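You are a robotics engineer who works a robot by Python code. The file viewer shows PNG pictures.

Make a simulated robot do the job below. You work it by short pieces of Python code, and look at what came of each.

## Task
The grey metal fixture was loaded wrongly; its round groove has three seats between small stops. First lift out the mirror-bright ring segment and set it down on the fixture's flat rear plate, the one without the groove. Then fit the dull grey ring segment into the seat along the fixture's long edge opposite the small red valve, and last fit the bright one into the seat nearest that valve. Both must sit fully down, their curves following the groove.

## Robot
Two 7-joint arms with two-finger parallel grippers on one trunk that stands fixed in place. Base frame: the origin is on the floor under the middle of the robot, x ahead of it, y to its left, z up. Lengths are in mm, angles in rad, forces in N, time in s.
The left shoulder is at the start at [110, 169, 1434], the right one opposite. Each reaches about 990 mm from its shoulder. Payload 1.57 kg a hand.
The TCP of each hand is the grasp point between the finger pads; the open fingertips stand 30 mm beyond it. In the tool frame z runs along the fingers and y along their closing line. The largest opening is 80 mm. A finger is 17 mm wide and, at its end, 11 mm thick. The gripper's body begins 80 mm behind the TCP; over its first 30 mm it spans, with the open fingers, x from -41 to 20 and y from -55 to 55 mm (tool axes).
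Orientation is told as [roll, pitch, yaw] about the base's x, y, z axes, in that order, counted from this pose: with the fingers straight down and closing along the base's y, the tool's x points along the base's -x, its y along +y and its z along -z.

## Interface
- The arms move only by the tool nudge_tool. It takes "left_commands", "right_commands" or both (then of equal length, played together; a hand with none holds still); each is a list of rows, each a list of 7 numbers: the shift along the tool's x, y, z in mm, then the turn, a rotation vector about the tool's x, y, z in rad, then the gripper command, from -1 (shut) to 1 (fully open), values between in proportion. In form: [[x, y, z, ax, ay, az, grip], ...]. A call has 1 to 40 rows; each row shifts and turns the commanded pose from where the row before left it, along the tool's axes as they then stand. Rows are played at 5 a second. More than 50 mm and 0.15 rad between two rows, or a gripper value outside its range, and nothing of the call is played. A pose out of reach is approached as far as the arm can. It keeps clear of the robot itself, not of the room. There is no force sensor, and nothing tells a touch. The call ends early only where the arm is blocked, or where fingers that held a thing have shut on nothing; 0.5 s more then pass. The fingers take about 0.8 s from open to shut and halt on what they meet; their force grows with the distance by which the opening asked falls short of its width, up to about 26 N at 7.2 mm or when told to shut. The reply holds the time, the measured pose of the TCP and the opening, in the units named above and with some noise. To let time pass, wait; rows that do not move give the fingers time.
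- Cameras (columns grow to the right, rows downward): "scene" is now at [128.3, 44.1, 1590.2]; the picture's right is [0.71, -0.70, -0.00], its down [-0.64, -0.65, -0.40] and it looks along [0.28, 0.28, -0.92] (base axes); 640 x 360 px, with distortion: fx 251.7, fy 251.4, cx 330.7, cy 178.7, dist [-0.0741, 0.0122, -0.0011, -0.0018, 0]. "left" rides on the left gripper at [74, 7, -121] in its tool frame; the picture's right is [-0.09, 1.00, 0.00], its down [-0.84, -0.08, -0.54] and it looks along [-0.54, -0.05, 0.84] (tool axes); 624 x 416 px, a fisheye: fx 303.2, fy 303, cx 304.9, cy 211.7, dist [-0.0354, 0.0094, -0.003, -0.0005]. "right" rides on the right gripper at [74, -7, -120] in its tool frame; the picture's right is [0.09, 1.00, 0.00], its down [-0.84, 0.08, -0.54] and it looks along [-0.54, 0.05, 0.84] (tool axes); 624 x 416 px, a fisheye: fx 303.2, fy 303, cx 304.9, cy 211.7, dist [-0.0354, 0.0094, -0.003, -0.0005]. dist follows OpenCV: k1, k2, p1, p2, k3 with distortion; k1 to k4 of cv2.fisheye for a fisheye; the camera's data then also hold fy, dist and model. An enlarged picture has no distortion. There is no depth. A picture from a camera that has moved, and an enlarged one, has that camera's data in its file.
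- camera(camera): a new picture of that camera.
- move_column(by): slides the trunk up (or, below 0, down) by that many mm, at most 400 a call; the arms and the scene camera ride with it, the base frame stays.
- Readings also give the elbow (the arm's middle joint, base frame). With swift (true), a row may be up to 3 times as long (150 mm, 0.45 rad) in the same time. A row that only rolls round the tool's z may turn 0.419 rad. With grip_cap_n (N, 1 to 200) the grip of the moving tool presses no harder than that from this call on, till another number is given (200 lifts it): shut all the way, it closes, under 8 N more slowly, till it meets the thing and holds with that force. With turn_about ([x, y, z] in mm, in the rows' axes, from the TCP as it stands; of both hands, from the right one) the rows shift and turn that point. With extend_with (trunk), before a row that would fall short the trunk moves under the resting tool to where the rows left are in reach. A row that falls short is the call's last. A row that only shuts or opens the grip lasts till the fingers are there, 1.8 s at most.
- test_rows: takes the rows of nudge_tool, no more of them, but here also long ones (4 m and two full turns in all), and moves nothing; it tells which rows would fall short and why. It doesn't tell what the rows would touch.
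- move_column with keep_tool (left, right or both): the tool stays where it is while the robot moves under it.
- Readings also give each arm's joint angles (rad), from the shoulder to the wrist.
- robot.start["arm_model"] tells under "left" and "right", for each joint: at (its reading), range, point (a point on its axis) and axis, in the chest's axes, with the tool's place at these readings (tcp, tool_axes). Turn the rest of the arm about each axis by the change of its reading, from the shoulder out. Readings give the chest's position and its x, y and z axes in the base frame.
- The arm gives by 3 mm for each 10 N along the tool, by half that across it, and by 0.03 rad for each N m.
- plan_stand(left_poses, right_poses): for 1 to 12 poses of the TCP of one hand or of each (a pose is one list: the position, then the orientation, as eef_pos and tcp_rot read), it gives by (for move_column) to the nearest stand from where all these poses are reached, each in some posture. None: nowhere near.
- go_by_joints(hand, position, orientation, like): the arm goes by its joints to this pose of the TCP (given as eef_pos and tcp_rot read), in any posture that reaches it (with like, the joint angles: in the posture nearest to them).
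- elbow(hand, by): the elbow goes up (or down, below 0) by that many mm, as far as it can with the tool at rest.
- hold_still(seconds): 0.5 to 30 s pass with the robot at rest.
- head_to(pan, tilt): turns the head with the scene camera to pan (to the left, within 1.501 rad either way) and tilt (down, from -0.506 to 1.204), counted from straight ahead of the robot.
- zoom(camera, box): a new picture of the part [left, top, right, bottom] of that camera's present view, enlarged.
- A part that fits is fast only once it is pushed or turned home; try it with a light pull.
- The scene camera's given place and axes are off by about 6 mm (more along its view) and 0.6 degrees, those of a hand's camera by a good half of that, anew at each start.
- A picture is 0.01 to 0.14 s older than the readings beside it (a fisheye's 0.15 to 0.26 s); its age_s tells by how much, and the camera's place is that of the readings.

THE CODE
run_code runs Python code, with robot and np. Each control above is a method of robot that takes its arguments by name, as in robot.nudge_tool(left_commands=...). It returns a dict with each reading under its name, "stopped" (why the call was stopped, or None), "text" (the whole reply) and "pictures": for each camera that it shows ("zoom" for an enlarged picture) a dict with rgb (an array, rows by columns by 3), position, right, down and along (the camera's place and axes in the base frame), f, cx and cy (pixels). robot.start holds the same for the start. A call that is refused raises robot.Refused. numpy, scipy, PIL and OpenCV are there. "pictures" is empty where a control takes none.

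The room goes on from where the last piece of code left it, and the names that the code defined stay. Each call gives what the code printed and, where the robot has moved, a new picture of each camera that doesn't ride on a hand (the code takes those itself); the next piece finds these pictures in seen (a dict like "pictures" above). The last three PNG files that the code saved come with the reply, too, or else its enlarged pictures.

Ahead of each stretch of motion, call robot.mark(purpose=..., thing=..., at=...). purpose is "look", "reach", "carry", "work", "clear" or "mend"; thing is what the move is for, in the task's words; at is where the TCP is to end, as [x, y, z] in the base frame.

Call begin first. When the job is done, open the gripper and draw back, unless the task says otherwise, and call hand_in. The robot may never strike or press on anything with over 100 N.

Request:
begin()

```text
The code runs in /workdir/runs/start0.
time_s: 0.0
left_eef_pos: [590.7, 400.0, 1021.7]
left_tcp_rot: [-0.003, 0.001, 0.001]
left_opening: 80.3
left_joint angles: [-0.442, 0.394, 0.641, 0.162, 0.428, -0.688, -0.607]
left_elbow: [430.9, 288.8, 1243.8]
right_eef_pos: [700.3, -127.8, 1094.9]
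right_tcp_rot: [0.002, 0.001, 0.001]
right_opening: 80.1
right_joint angles: [0.424, 0.532, -0.333, 0.113, 0.017, -0.681, 0.25]
right_elbow: [512.1, -174.9, 1317.9]
trunk travel left (down, up): [-748.0, 142.0]
chest position: [6.0, 1.2, 1347.7]
chest axes: [[1.0, 0.0004, -0.0034], [-0.0004, 1.0, -0.0003], [0.0034, 0.0004, 1.0]]
head pan, tilt: [0.792, 1.161]
at 0 s; pictures: scene
```

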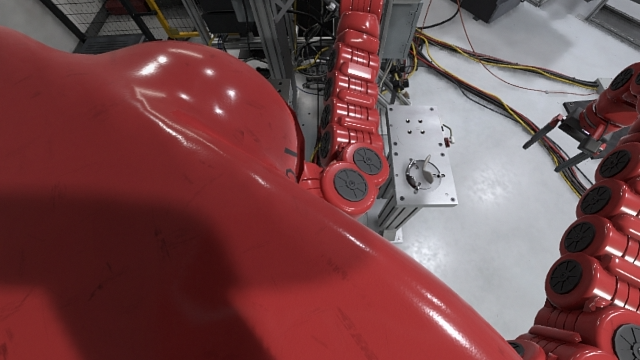

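```python
import numpy as np, json
from PIL import Image
print(robot.start.keys())
print(robot.start['arm_model'])
z=robot.zoom(camera='scene',box=[370,95,480,215])
print(z['text'])
P={}
P['z0']=z['pictures']['zoom']
print({k:v for k,v in P['z0'].items() if k!='rgb'},P['z0']['rgb'].shape)
Image.fromarray(P['z0']['rgb']).save('z0.png')
for c in ['left','right']:
    r=robot.camera(camera=c)
    P[c+'0']=r['pictures'][c]
    print({k:v for k,v in P[c+'0'].items() if k!='rgb'})
    Image.fromarray(P[c+'0']['rgb']).save(c+'0.png')
```

```text
dict_keys(['stopped', 'text', 'time_s', 'left_eef_pos', 'left_tcp_rot', 'left_opening', 'left_joint angles', 'left_elbow', 'right_eef_pos', 'right_tcp_rot', 'right_opening', 'right_joint angles', 'right_elbow', 'trunk travel left (down, up)', 'chest position', 'chest axes', 'head pan, tilt', 'pictures', 'arm_model'])
{'left': {'at': [-0.44157, 0.39392, 0.64141, 0.16197, 0.42691, -0.68766, -0.6079], 'range': [[-2.46091, 2.46091], [-0.41888, 0.64577], [-0.62832, 0.62832], [-0.29671, 0.64577], [-2.86234, 2.86234], [-0.68068, 0.68068], [-3.00197, 3.00197]], 'point': [[105.1, 168.9, 86.0], [162.6, 142.0, -92.6], [264.2, 132.2, -131.6], [425.2, 289.3, -104.2], [466.7, 318.3, -76.9], [582.7, 398.8, -106.3], [583.0, 398.8, -166.3]], 'axis': [[-0.0034, -0.0003, 1.0], [-1.282, -2.7123, -0.0053], [0.6793, -0.3247, 1.8529], [2.7279, -2.5432, -1.4458], [-0.7214, -0.5036, -0.4753], [1.713, -2.4628, 0.0095], [-0.0045, 0.0007, 1.0]], 'slides': [False, False, False, False, False, False, False], 'tcp': [583.7, 398.7, -321.3], 'tool_axes': [[-1.0, 0.0002, -0.0045], [0.0002, 1.0, -0.0007], [0.0045, -0.0007, -1.0]]}, 'right': {'at': [0.42324, 0.5318, -0.33249, 0.11345, 0.01728, -0.68033, 0.24993], 'range': [[-2.46091, 2.46091], [-0.41888, 0.64577], [-0.62832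, 0.62832], [-0.29671, 0.64577], [-2.86234, 2.86234], [-0.68068, 0.68068], [-3.00197, 3.00197]], 'point': [[105.1, -169.9, 85.9], [178.2, -202.5, -76.5], [288.0, -231.3, -73.4], [505.5, -177.0, -29.6], [555.1, -164.4, -3.2], [692.1, -129.5, -34.4], [692.5, -129.4, -94.4]], 'axis': [[0.0034, 0.0003, -1.0], [-1.2323, -2.7352, -0.0051], [0.0517, -0.0195, -1.9992], [0.9568, -3.8834, 0.0627], [0.8612, 0.2196, 0.4585], [0.7408, -2.9071, 0.0009], [0.0059, 0.0012, -1.0]], 'slides': [False, False, False, False, False, False, False], 'tcp': [693.4, -129.2, -249.4], 'tool_axes': [[-1.0, 0.0005, -0.0059], [0.0004, 1.0, 0.0012], [0.0059, 0.0012, -1.0]]}}
2.88 times; it has an f, cx and cy of its own
{'position': array([ 128.3,   44.1, 1590.2]), 'right': array([ 0.7128, -0.7014, -0.0022]), 'down': array([-0.6445, -0.6538, -0.3965]), 'along': array([ 0.2767,  0.284 , -0.918 ]), 'f': 725.9, 'cx': 39.6, 'cy': 249.9, 'age_s': 0.041} (358, 640, 3)
{'position': array([ 516.8,  406.3, 1143.4]), 'right': array([ 0.0915,  0.9958, -0.0015]), 'down': array([ 0.8372, -0.0761,  0.5416]), 'along': array([ 0.5393, -0.0508, -0.8406]), 'f': 303.2, 'cx': 304.9, 'cy': 211.7, 'fy': 303.0, 'dist': array([-0.0354,  0.0094, -0.003 , -0.0005]), 'model': 'fisheye', 'age_s': 0.214}
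{'position': array([ 627.2, -135.4, 1214.1]), 'right': array([-9.200e-02,  9.958e-01, -2.000e-04]), 'down': array([0.8374, 0.0775, 0.541 ]), 'along': array([ 0.5388,  0.0496, -0.841 ]), 'f': 303.2, 'cx': 304.9, 'cy': 211.7, 'fy': 303.0, 'dist': array([-0.0354,  0.0094, -0.003 , -0.0005]), 'model': 'fisheye', 'age_s': 0.175}
at 0 s; pictures: z0.png, left0.png, right0.png
```

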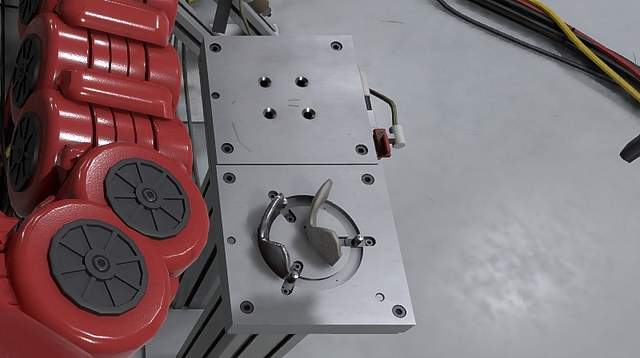

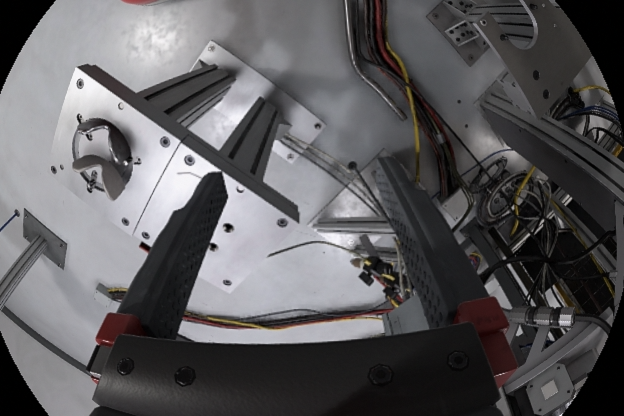

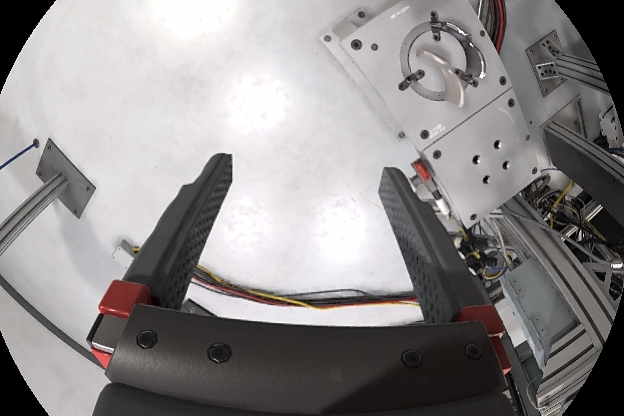

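```python
def zoom(cam,box,name):
    z=robot.zoom(camera=cam,box=box)
    p=z['pictures']['zoom']; P[name]=p
    print(name,z['text'],{k:v for k,v in p.items() if k!='rgb'},p['rgb'].shape)
    Image.fromarray(p['rgb']).save(name+'.png')
    return p
zoom('scene',[395,150,455,200],'zs1')
zoom('left',[45,100,160,215],'zl1')
zoom('right',[390,0,505,115],'zr1')
for n in ['zs1','zl1','zr1']:
    im=Image.fromarray(P[n]['rgb']); im.resize((im.width*2,im.height*2),Image.LANCZOS).save(n+'.png')
```

```text
zs1 7.01 times; it has an f, cx and cy of its own {'position': array([ 128.3,   44.1, 1590.2]), 'right': array([ 0.7128, -0.7014, -0.0022]), 'down': array([-0.6445, -0.6538, -0.3965]), 'along': array([ 0.2767,  0.284 , -0.918 ]), 'f': 1763.2, 'cx': -351.9, 'cy': 205.2, 'age_s': 0.041} (358, 640, 3)
zl1 2.61 times; it has an f, cx and cy of its own {'position': array([ 516.8,  406.3, 1143.4]), 'right': array([ 0.0915,  0.9958, -0.0015]), 'down': array([ 0.8372, -0.0761,  0.5416]), 'along': array([ 0.5393, -0.0508, -0.8406]), 'f': 792.7, 'cx': 1038.2, 'cy': 529.1, 'age_s': 0.214} (624, 624, 3)
zr1 2.69 times; it has an f, cx and cy of its own {'position': array([ 627.2, -135.4, 1214.1]), 'right': array([-9.200e-02,  9.958e-01, -2.000e-04]), 'down': array([0.8374, 0.0775, 0.541 ]), 'along': array([ 0.5388,  0.0496, -0.841 ]), 'f': 816.3, 'cx': -237.8, 'cy': 903.2, 'age_s': 0.175} (624, 624, 3)
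at 0 s; pictures: zs1.png, zl1.png, zr1.png
```

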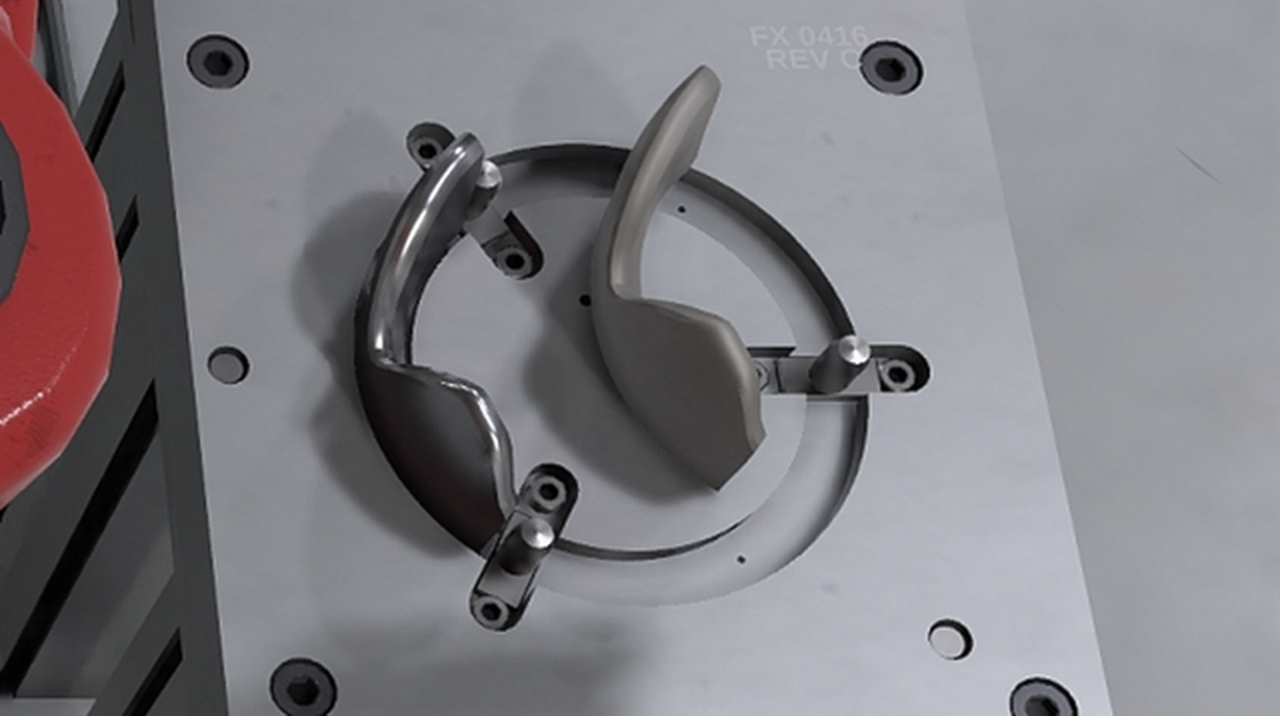

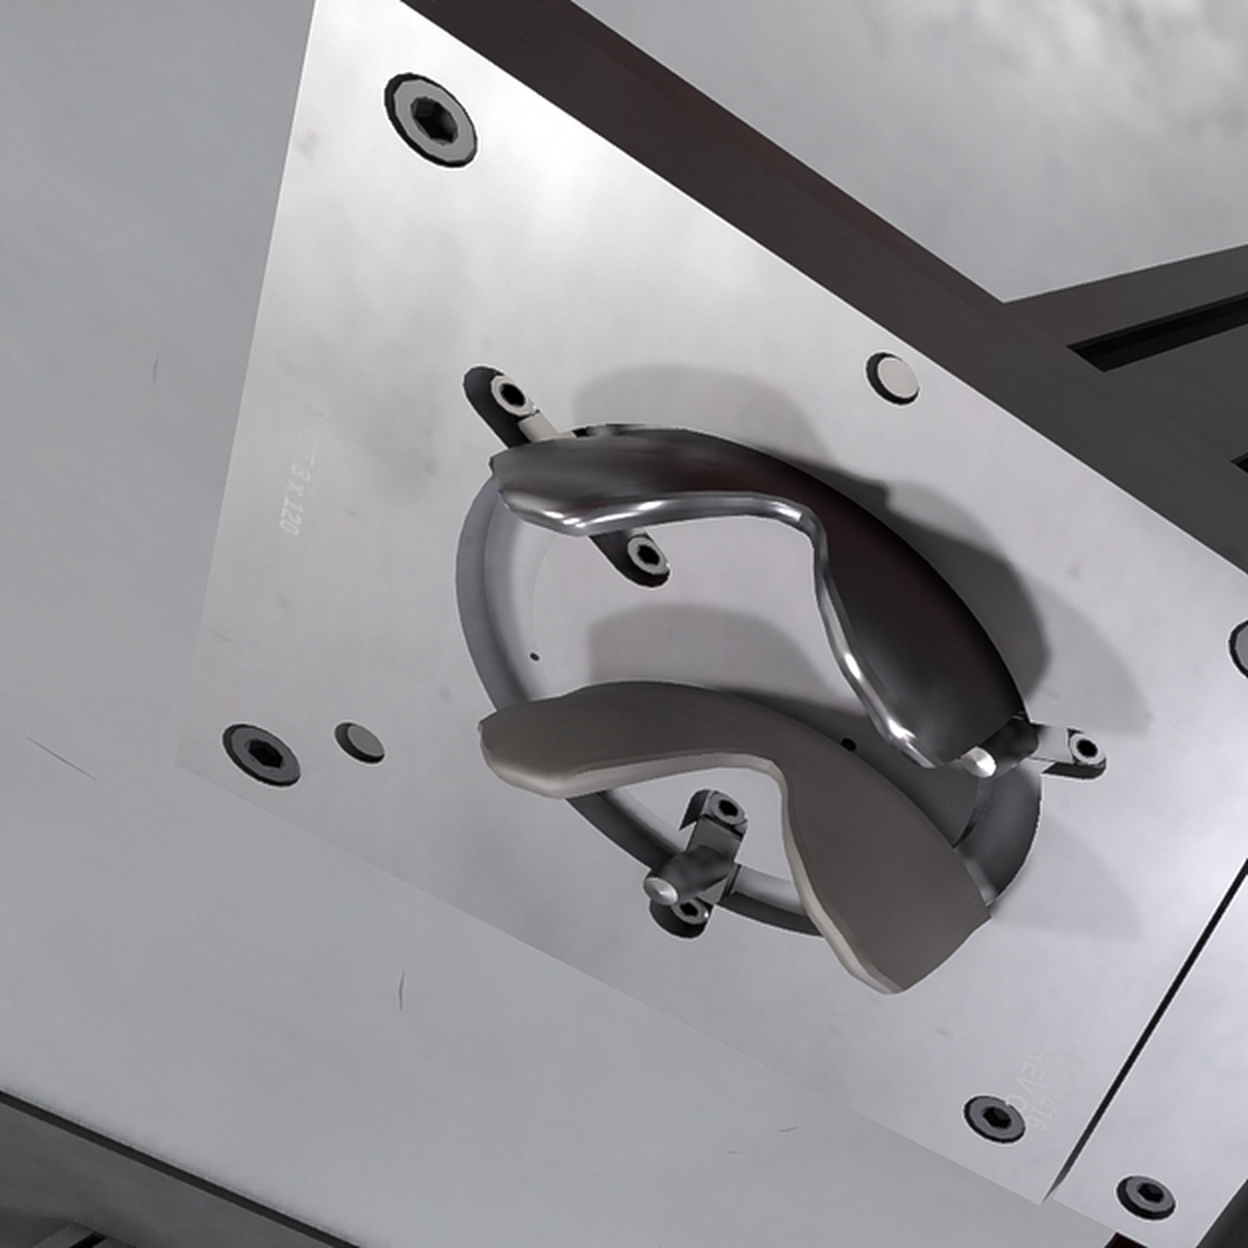

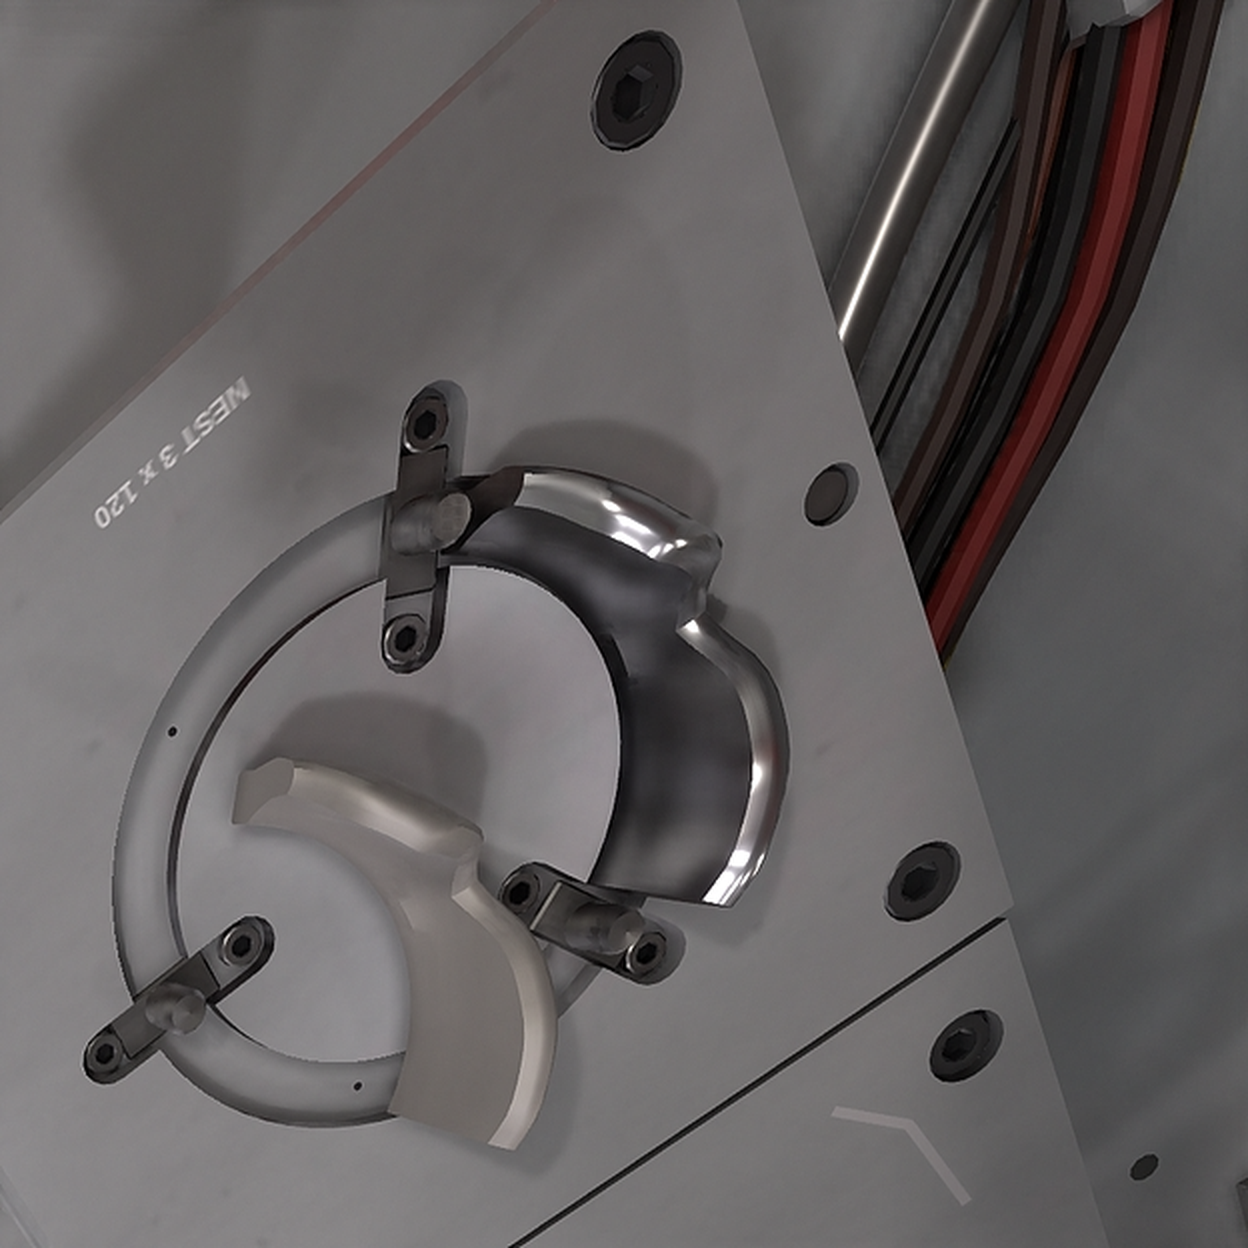

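```python
import cv2
from scipy.spatial.transform import Rotation as Rot
from scipy.optimize import least_squares
np.set_printoptions(precision=2,suppress=True,linewidth=160)
def camR(p):
    R=np.stack([p['right'],p['down'],p['along']],1).astype(float)
    u,s,vt=np.linalg.svd(R); return u@vt
def ray(p,uv):
    d=camR(p)@np.array([(uv[0]-p['cx'])/p['f'],(uv[1]-p['cy'])/p['f'],1]); return np.array(p['position'],float),d/np.linalg.norm(d)
def proj(p,X):
    X=np.asarray(X,float); q=(X-p['position'])@camR(p)
    return np.stack([q[...,0]/q[...,2]*p['f']+p['cx'],q[...,1]/q[...,2]*p['f']+p['cy']],-1)
def tri(obs):
    A=np.zeros((3,3));b=np.zeros(3);rs=[]
    for n,uv in obs:
        o,d=ray(P[n] if isinstance(n,str) else n,uv);M=np.eye(3)-np.outer(d,d);A+=M;b+=M@o;rs.append((o,M))
    X=np.linalg.solve(A,b);return X,np.array([np.linalg.norm(M@(X-o)) for o,M in rs])
h=lambda x,y:((x+.5)/2-.5,(y+.5)/2-.5)
F={'A':[('zs1',h(303,688)),('zl1',h(431,120)),('zr1',h(636,90))],
'B':[('zs1',h(1043,708)),('zl1',h(261,755))],
'C':[('zs1',h(218,62)),('zr1',h(922,881))],
'D':[('zs1',h(891,67)),('zl1',h(995,1119))],
'dow':[('zs1',h(228,365)),('zl1',h(893,378)),('zr1',h(831,494))],
'dow2':[('zs1',h(950,639)),('zl1',h(360,742))],
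'cen':[('zs1',h(586,300)),('zl1',h(849,744))],
'pin1':[('zs1',h(853,350)),('zl1',h(660,890)),('zr1',h(181,1013))],
'pin2':[('zs1',h(537,534)),('zr1',h(453,518))],
'pin3':[('zs1',h(487,174)),('zl1',h(978,763)),('zr1',h(622,932))],
'g1':[('zs1',h(741,560)),('zl1',h(534,657)),('zr1',h(172,731))],
'g2':[('zs1',h(682,209)),('zr1',h(358,1086))],
}
for k,o in F.items(): print(k,*tri(o))
zoom('right',[340,0,560,235],'zr2')
zoom('left',[45,50,310,300],'zl2')
zoom('scene',[300,0,640,260],'zs2')
for n in ['zs2','zl2','zr2']:
    im=Image.fromarray(P[n]['rgb']); im.resize((im.width*2,im.height*2),Image.LANCZOS).save(n+'.png')
```

```text
A [499.75  70.48 768.05] [1.77 0.63 1.59]
B [624.25 -58.   770.85] [0.9 0.9]
C [621.45 198.99 766.68] [0.09 0.09]
D [747.19  72.56 769.51] [1.56 1.56]
dow [554.92 139.76 767.48] [1.03 1.05 0.97]
dow2 [623.4  -31.77 770.24] [0.95 0.95]
cen [635.32  87.46 768.25] [1.23 1.23]
pin1 [665.01  29.04 778.85] [2.51 1.68 1.93]
pin2 [567.51  56.07 777.9 ] [0.81 0.81]
pin3 [638.8  125.93 779.29] [1.37 1.73 1.14]
g1 [609.    14.97 760.42] [1.81 1.32 1.47]
g2 [679.12  86.31 757.83] [0.6 0.6]
zr2 0.91 times; it has an f, cx and cy of its own {'position': array([ 627.2, -135.4, 1214.1]), 'right': array([-0.09,  1.  , -0.  ]), 'down': array([0.84, 0.08, 0.54]), 'along': array([ 0.54,  0.05, -0.84]), 'f': 277.2, 'cx': 29.4, 'cy': 594.2, 'age_s': 0.175} (624, 624, 3)
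zl2 1.40 times; it has an f, cx and cy of its own {'position': array([ 516.8,  406.3, 1143.4]), 'right': array([ 0.09,  1.  , -0.  ]), 'down': array([ 0.84, -0.08,  0.54]), 'along': array([ 0.54, -0.05, -0.84]), 'f': 423.0, 'cx': 615.9, 'cy': 412.4, 'age_s': 0.214} (624, 624, 3)
zs2 1.22 times; it has an f, cx and cy of its own {'position': array([ 128.3,   44.1, 1590.2]), 'right': array([ 0.71, -0.7 , -0.  ]), 'down': array([-0.64, -0.65, -0.4 ]), 'along': array([ 0.28,  0.28, -0.92]), 'f': 308.2, 'cx': 184.2, 'cy': 246.0, 'age_s': 0.041} (358, 640, 3)
at 0 s; pictures: zs2.png, zl2.png, zr2.png
```

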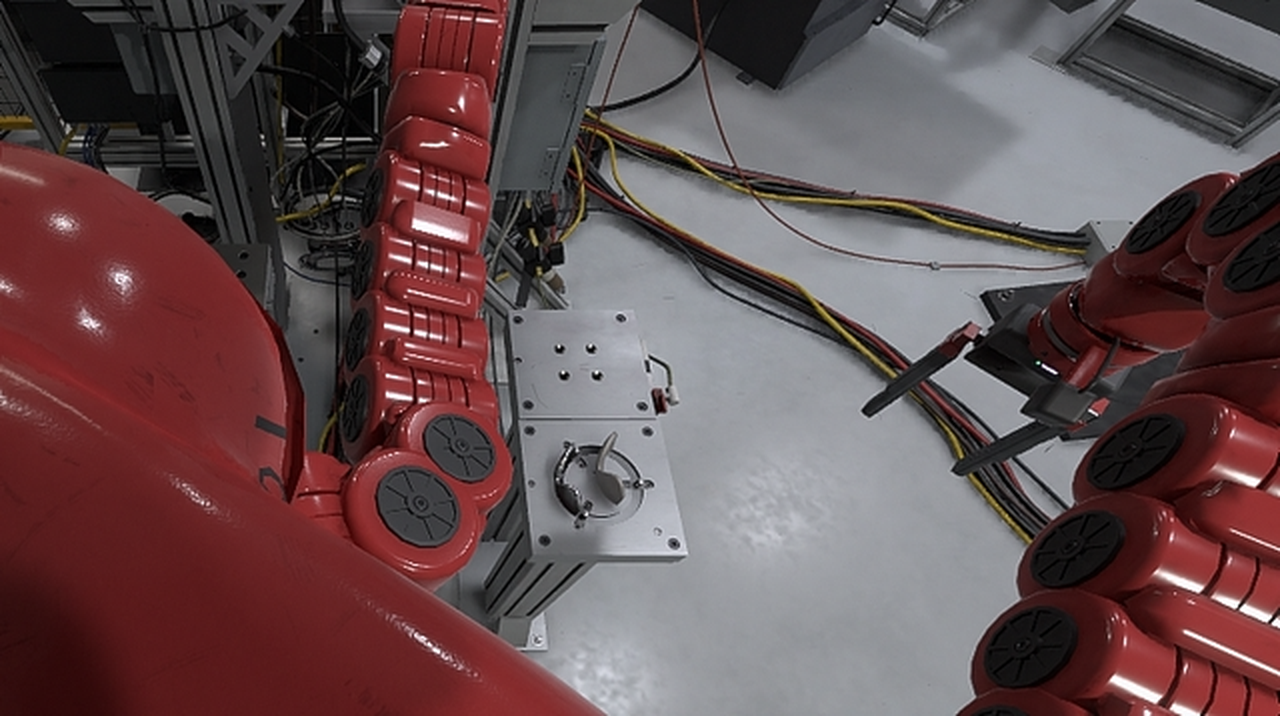

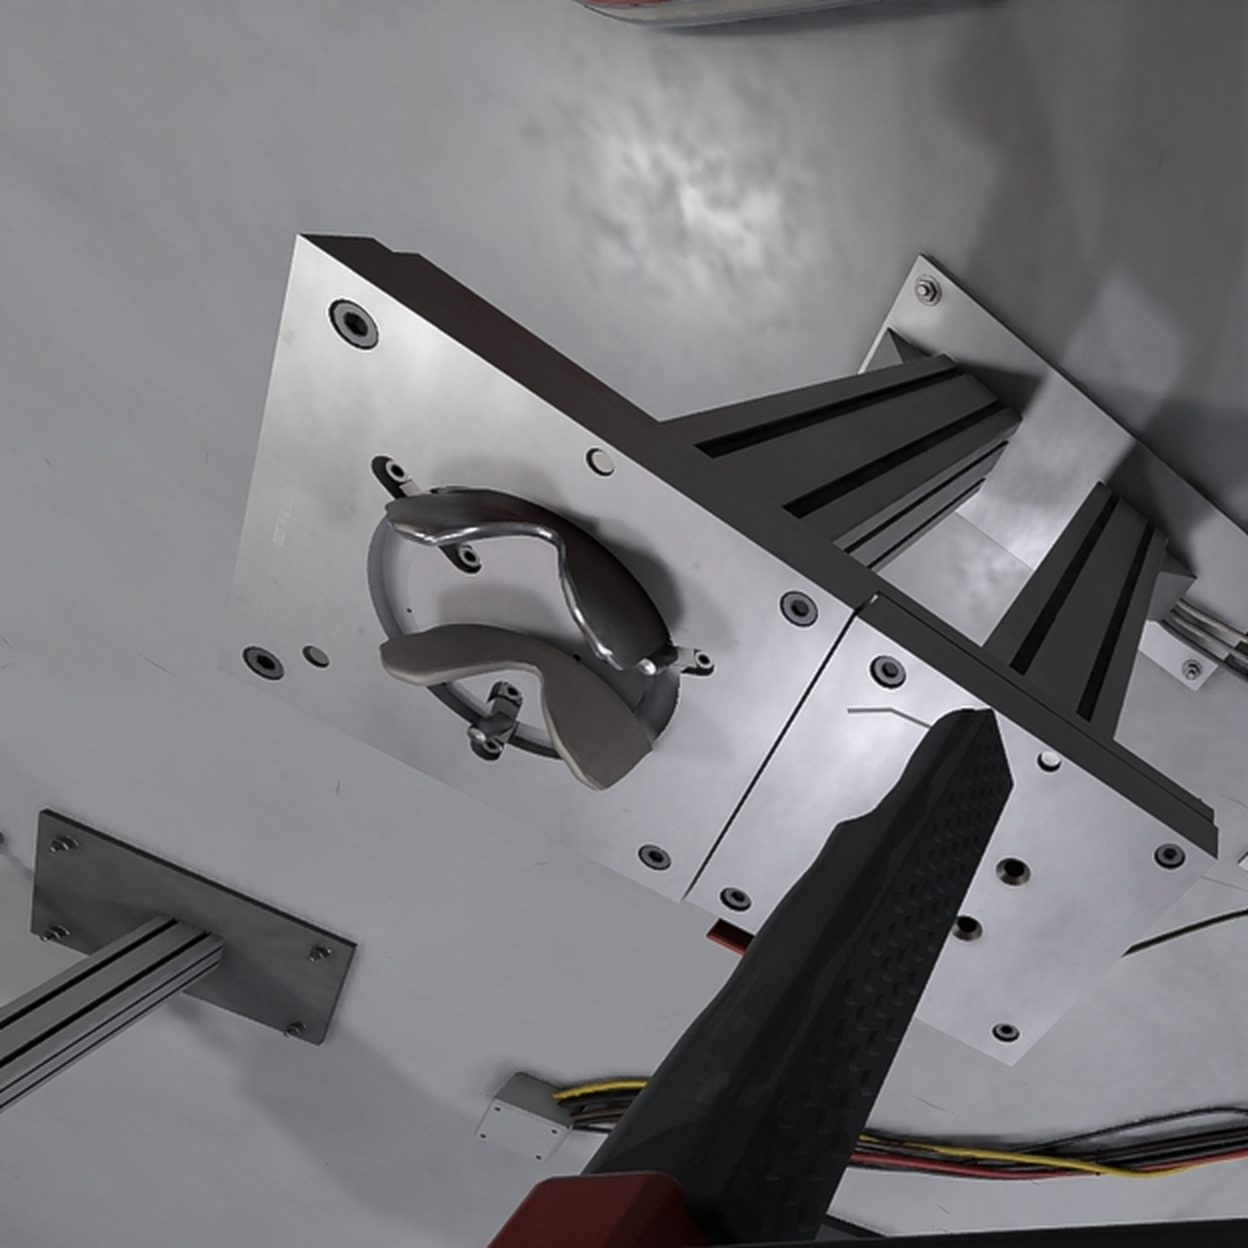

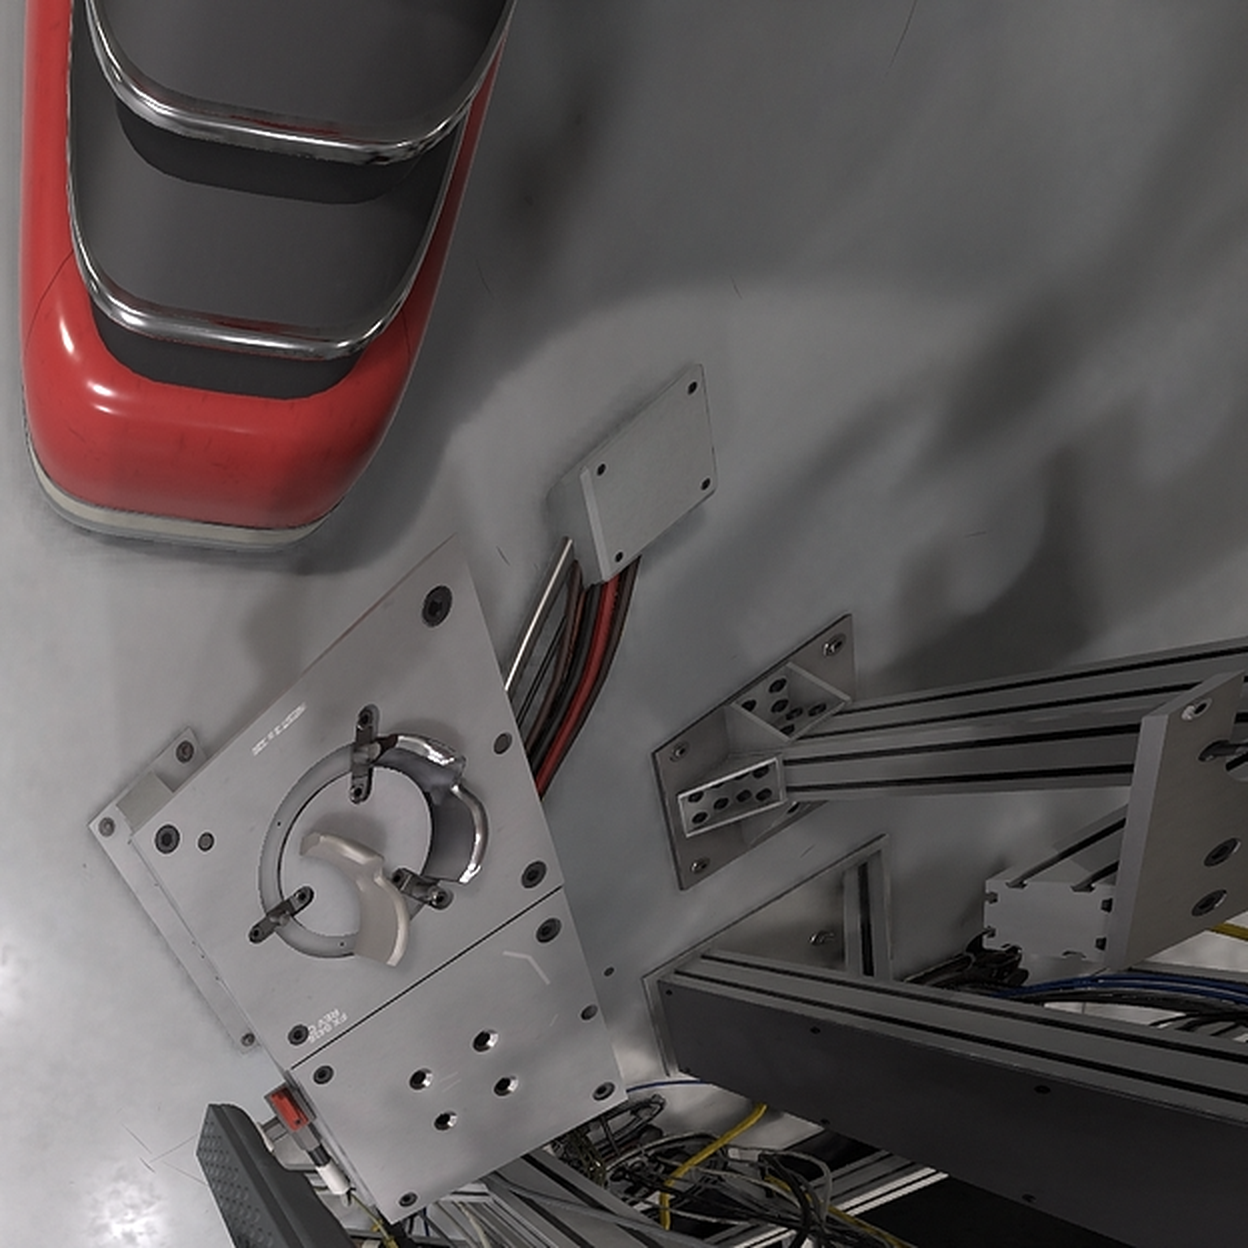

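```python
def zoom(cam,box,name,save=2):
    z=robot.zoom(camera=cam,box=[float(b) for b in box])
    p=z['pictures']['zoom']; P[name]=p; p['cam']=cam
    print(name,z['text'][:12],p['f'],p['cx'],p['cy'],p['rgb'].shape)
    if save: show(name,save)
    return p
def show(n,s=2,gam=1.0):
    a=P[n]['rgb']
    if gam!=1: a=(255*(a/255.)**gam).astype(np.uint8)
    im=Image.fromarray(a); im.resize((im.width*s,im.height*s),Image.LANCZOS).save(n+'.png')
zoom('scene',[402,153,446,194],'zs3')
zoom('left',[68,113,144,200],'zl3')
zoom('right',[410,40,475,110],'zr3')
```

```text
zs3 8.58 times;  2159.8 -492.3 224.2 (358, 640, 3)
zl3 4.18 times;  1268.5 1377.0 626.4 (624, 624, 3)
zr3 5.35 times;  1622.1 -600.3 1220.3 (624, 624, 3)
at 0 s; pictures: zs3.png, zl3.png, zr3.png
```

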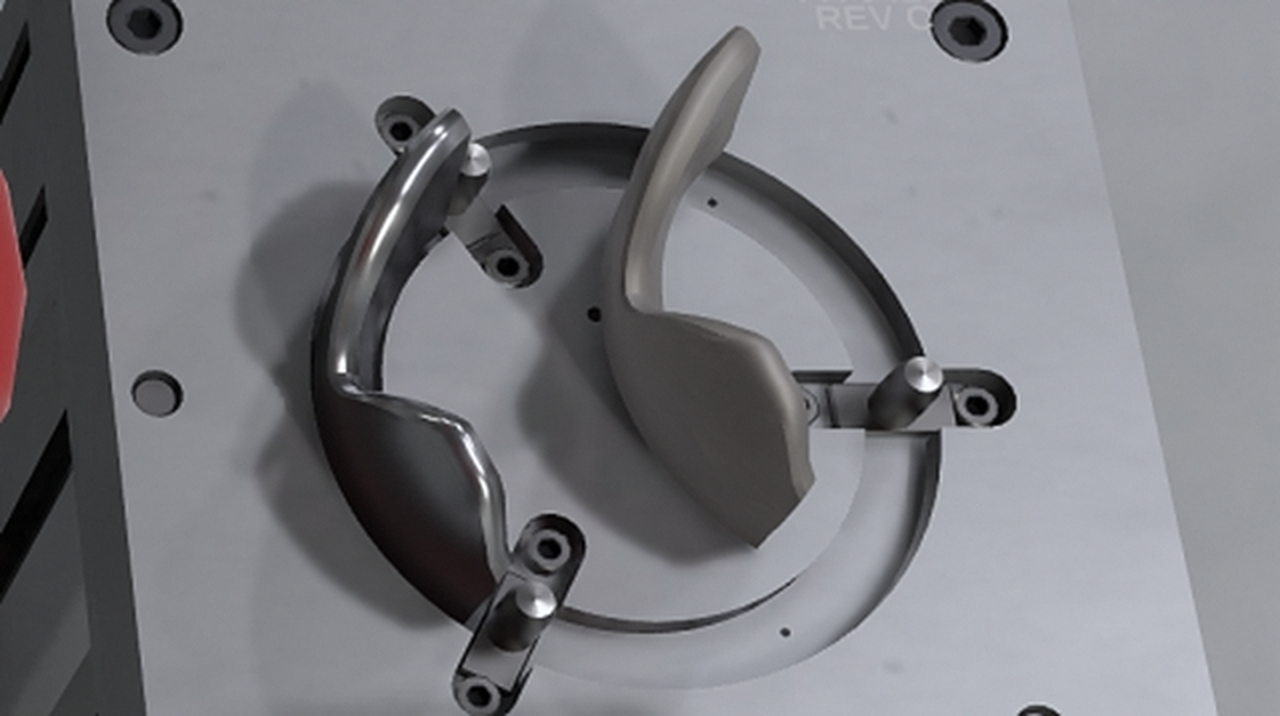

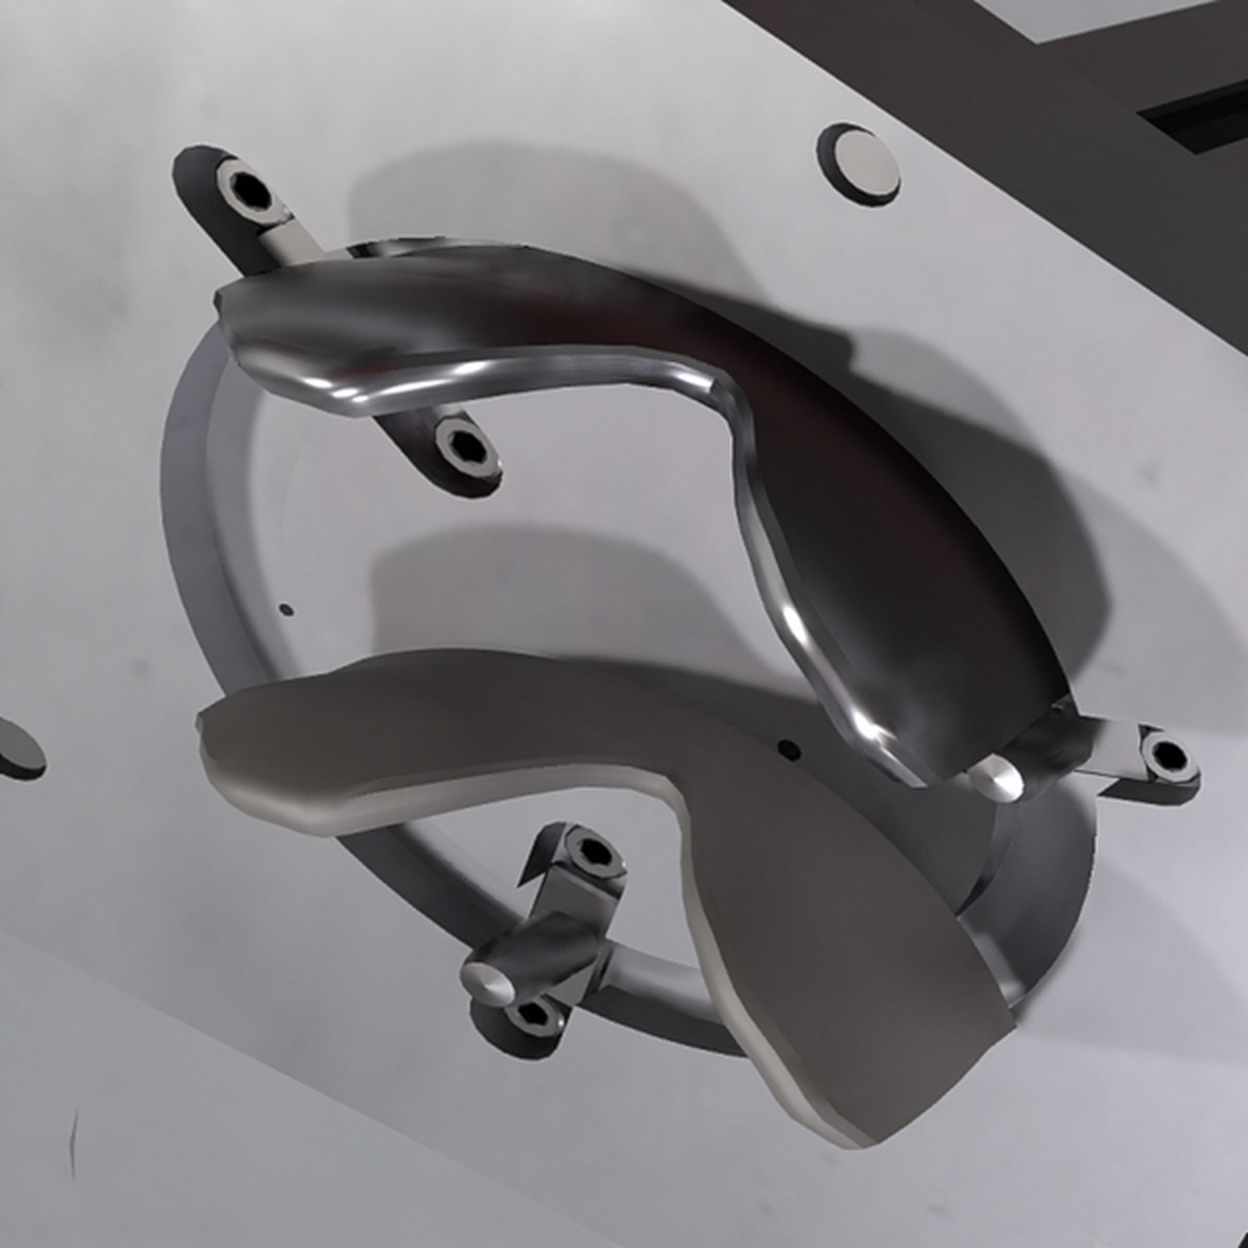

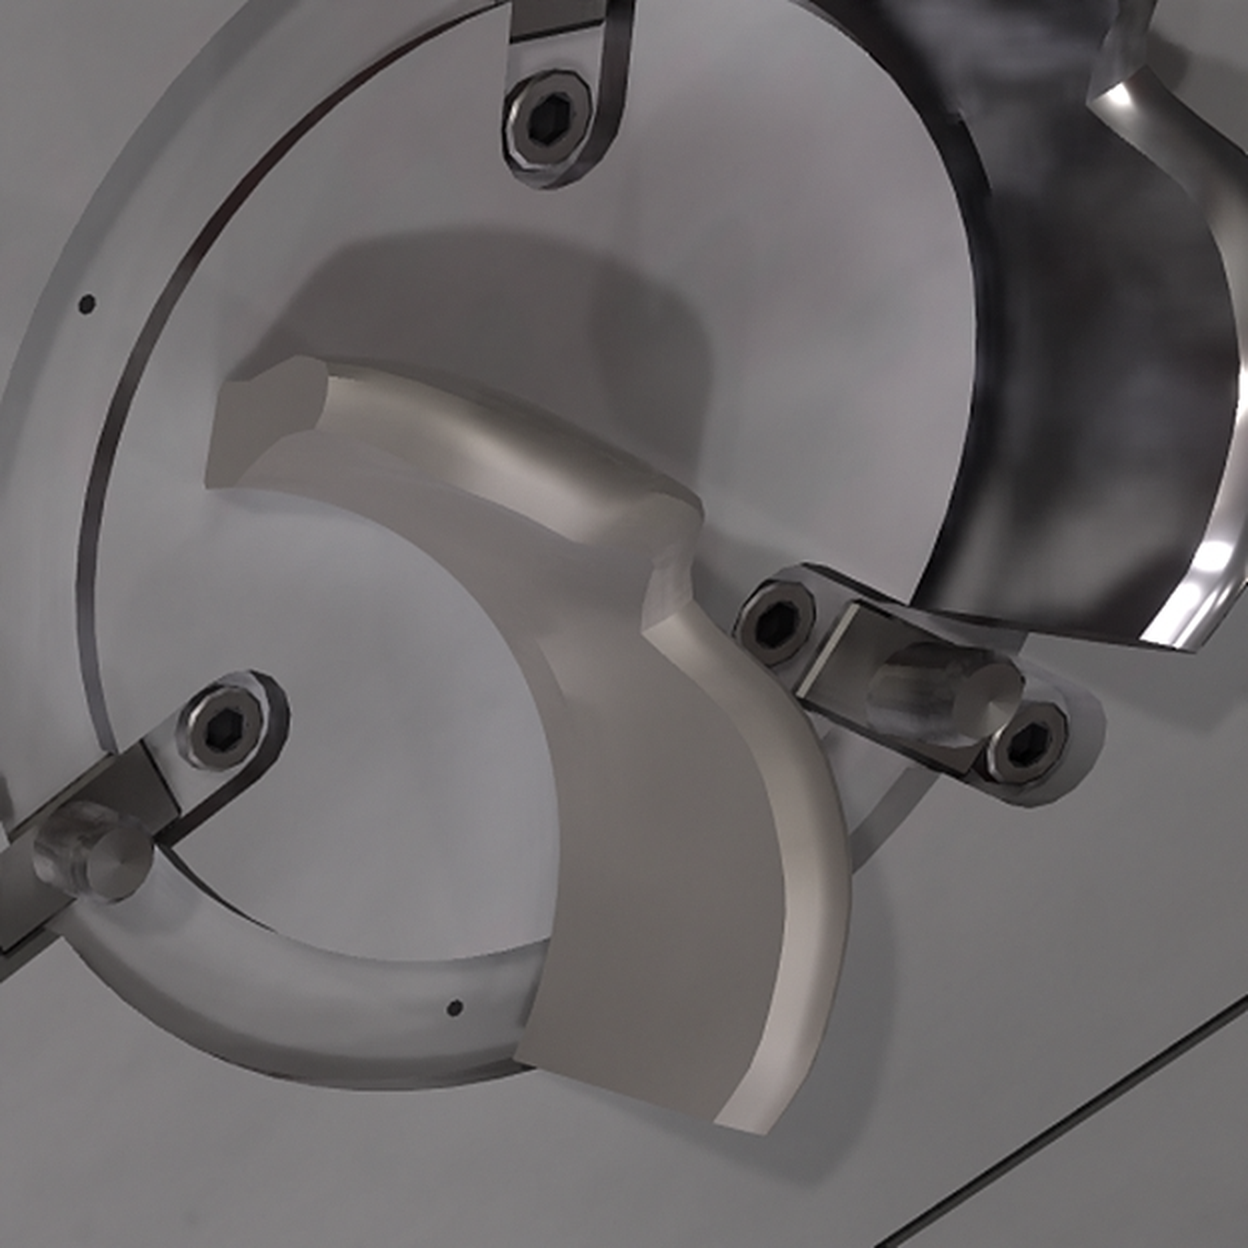

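```python
zoom('right',[425,8,492,88],'zr4')
zoom('scene',[385,100,460,212],'zs4')
zoom('scene',[388,102,458,158],'zs5')
```

```text
zr4 3.83 times;  1161.0 -484.1 1163.8 (624, 624, 3)
zs4 3.11 times;  783.4 27.7 251.7 (358, 640, 3)
zs5 6.18 times;  1556.6 -263.1 487.2 (358, 640, 3)
at 0 s; pictures: zr4.png, zs4.png, zs5.png
```

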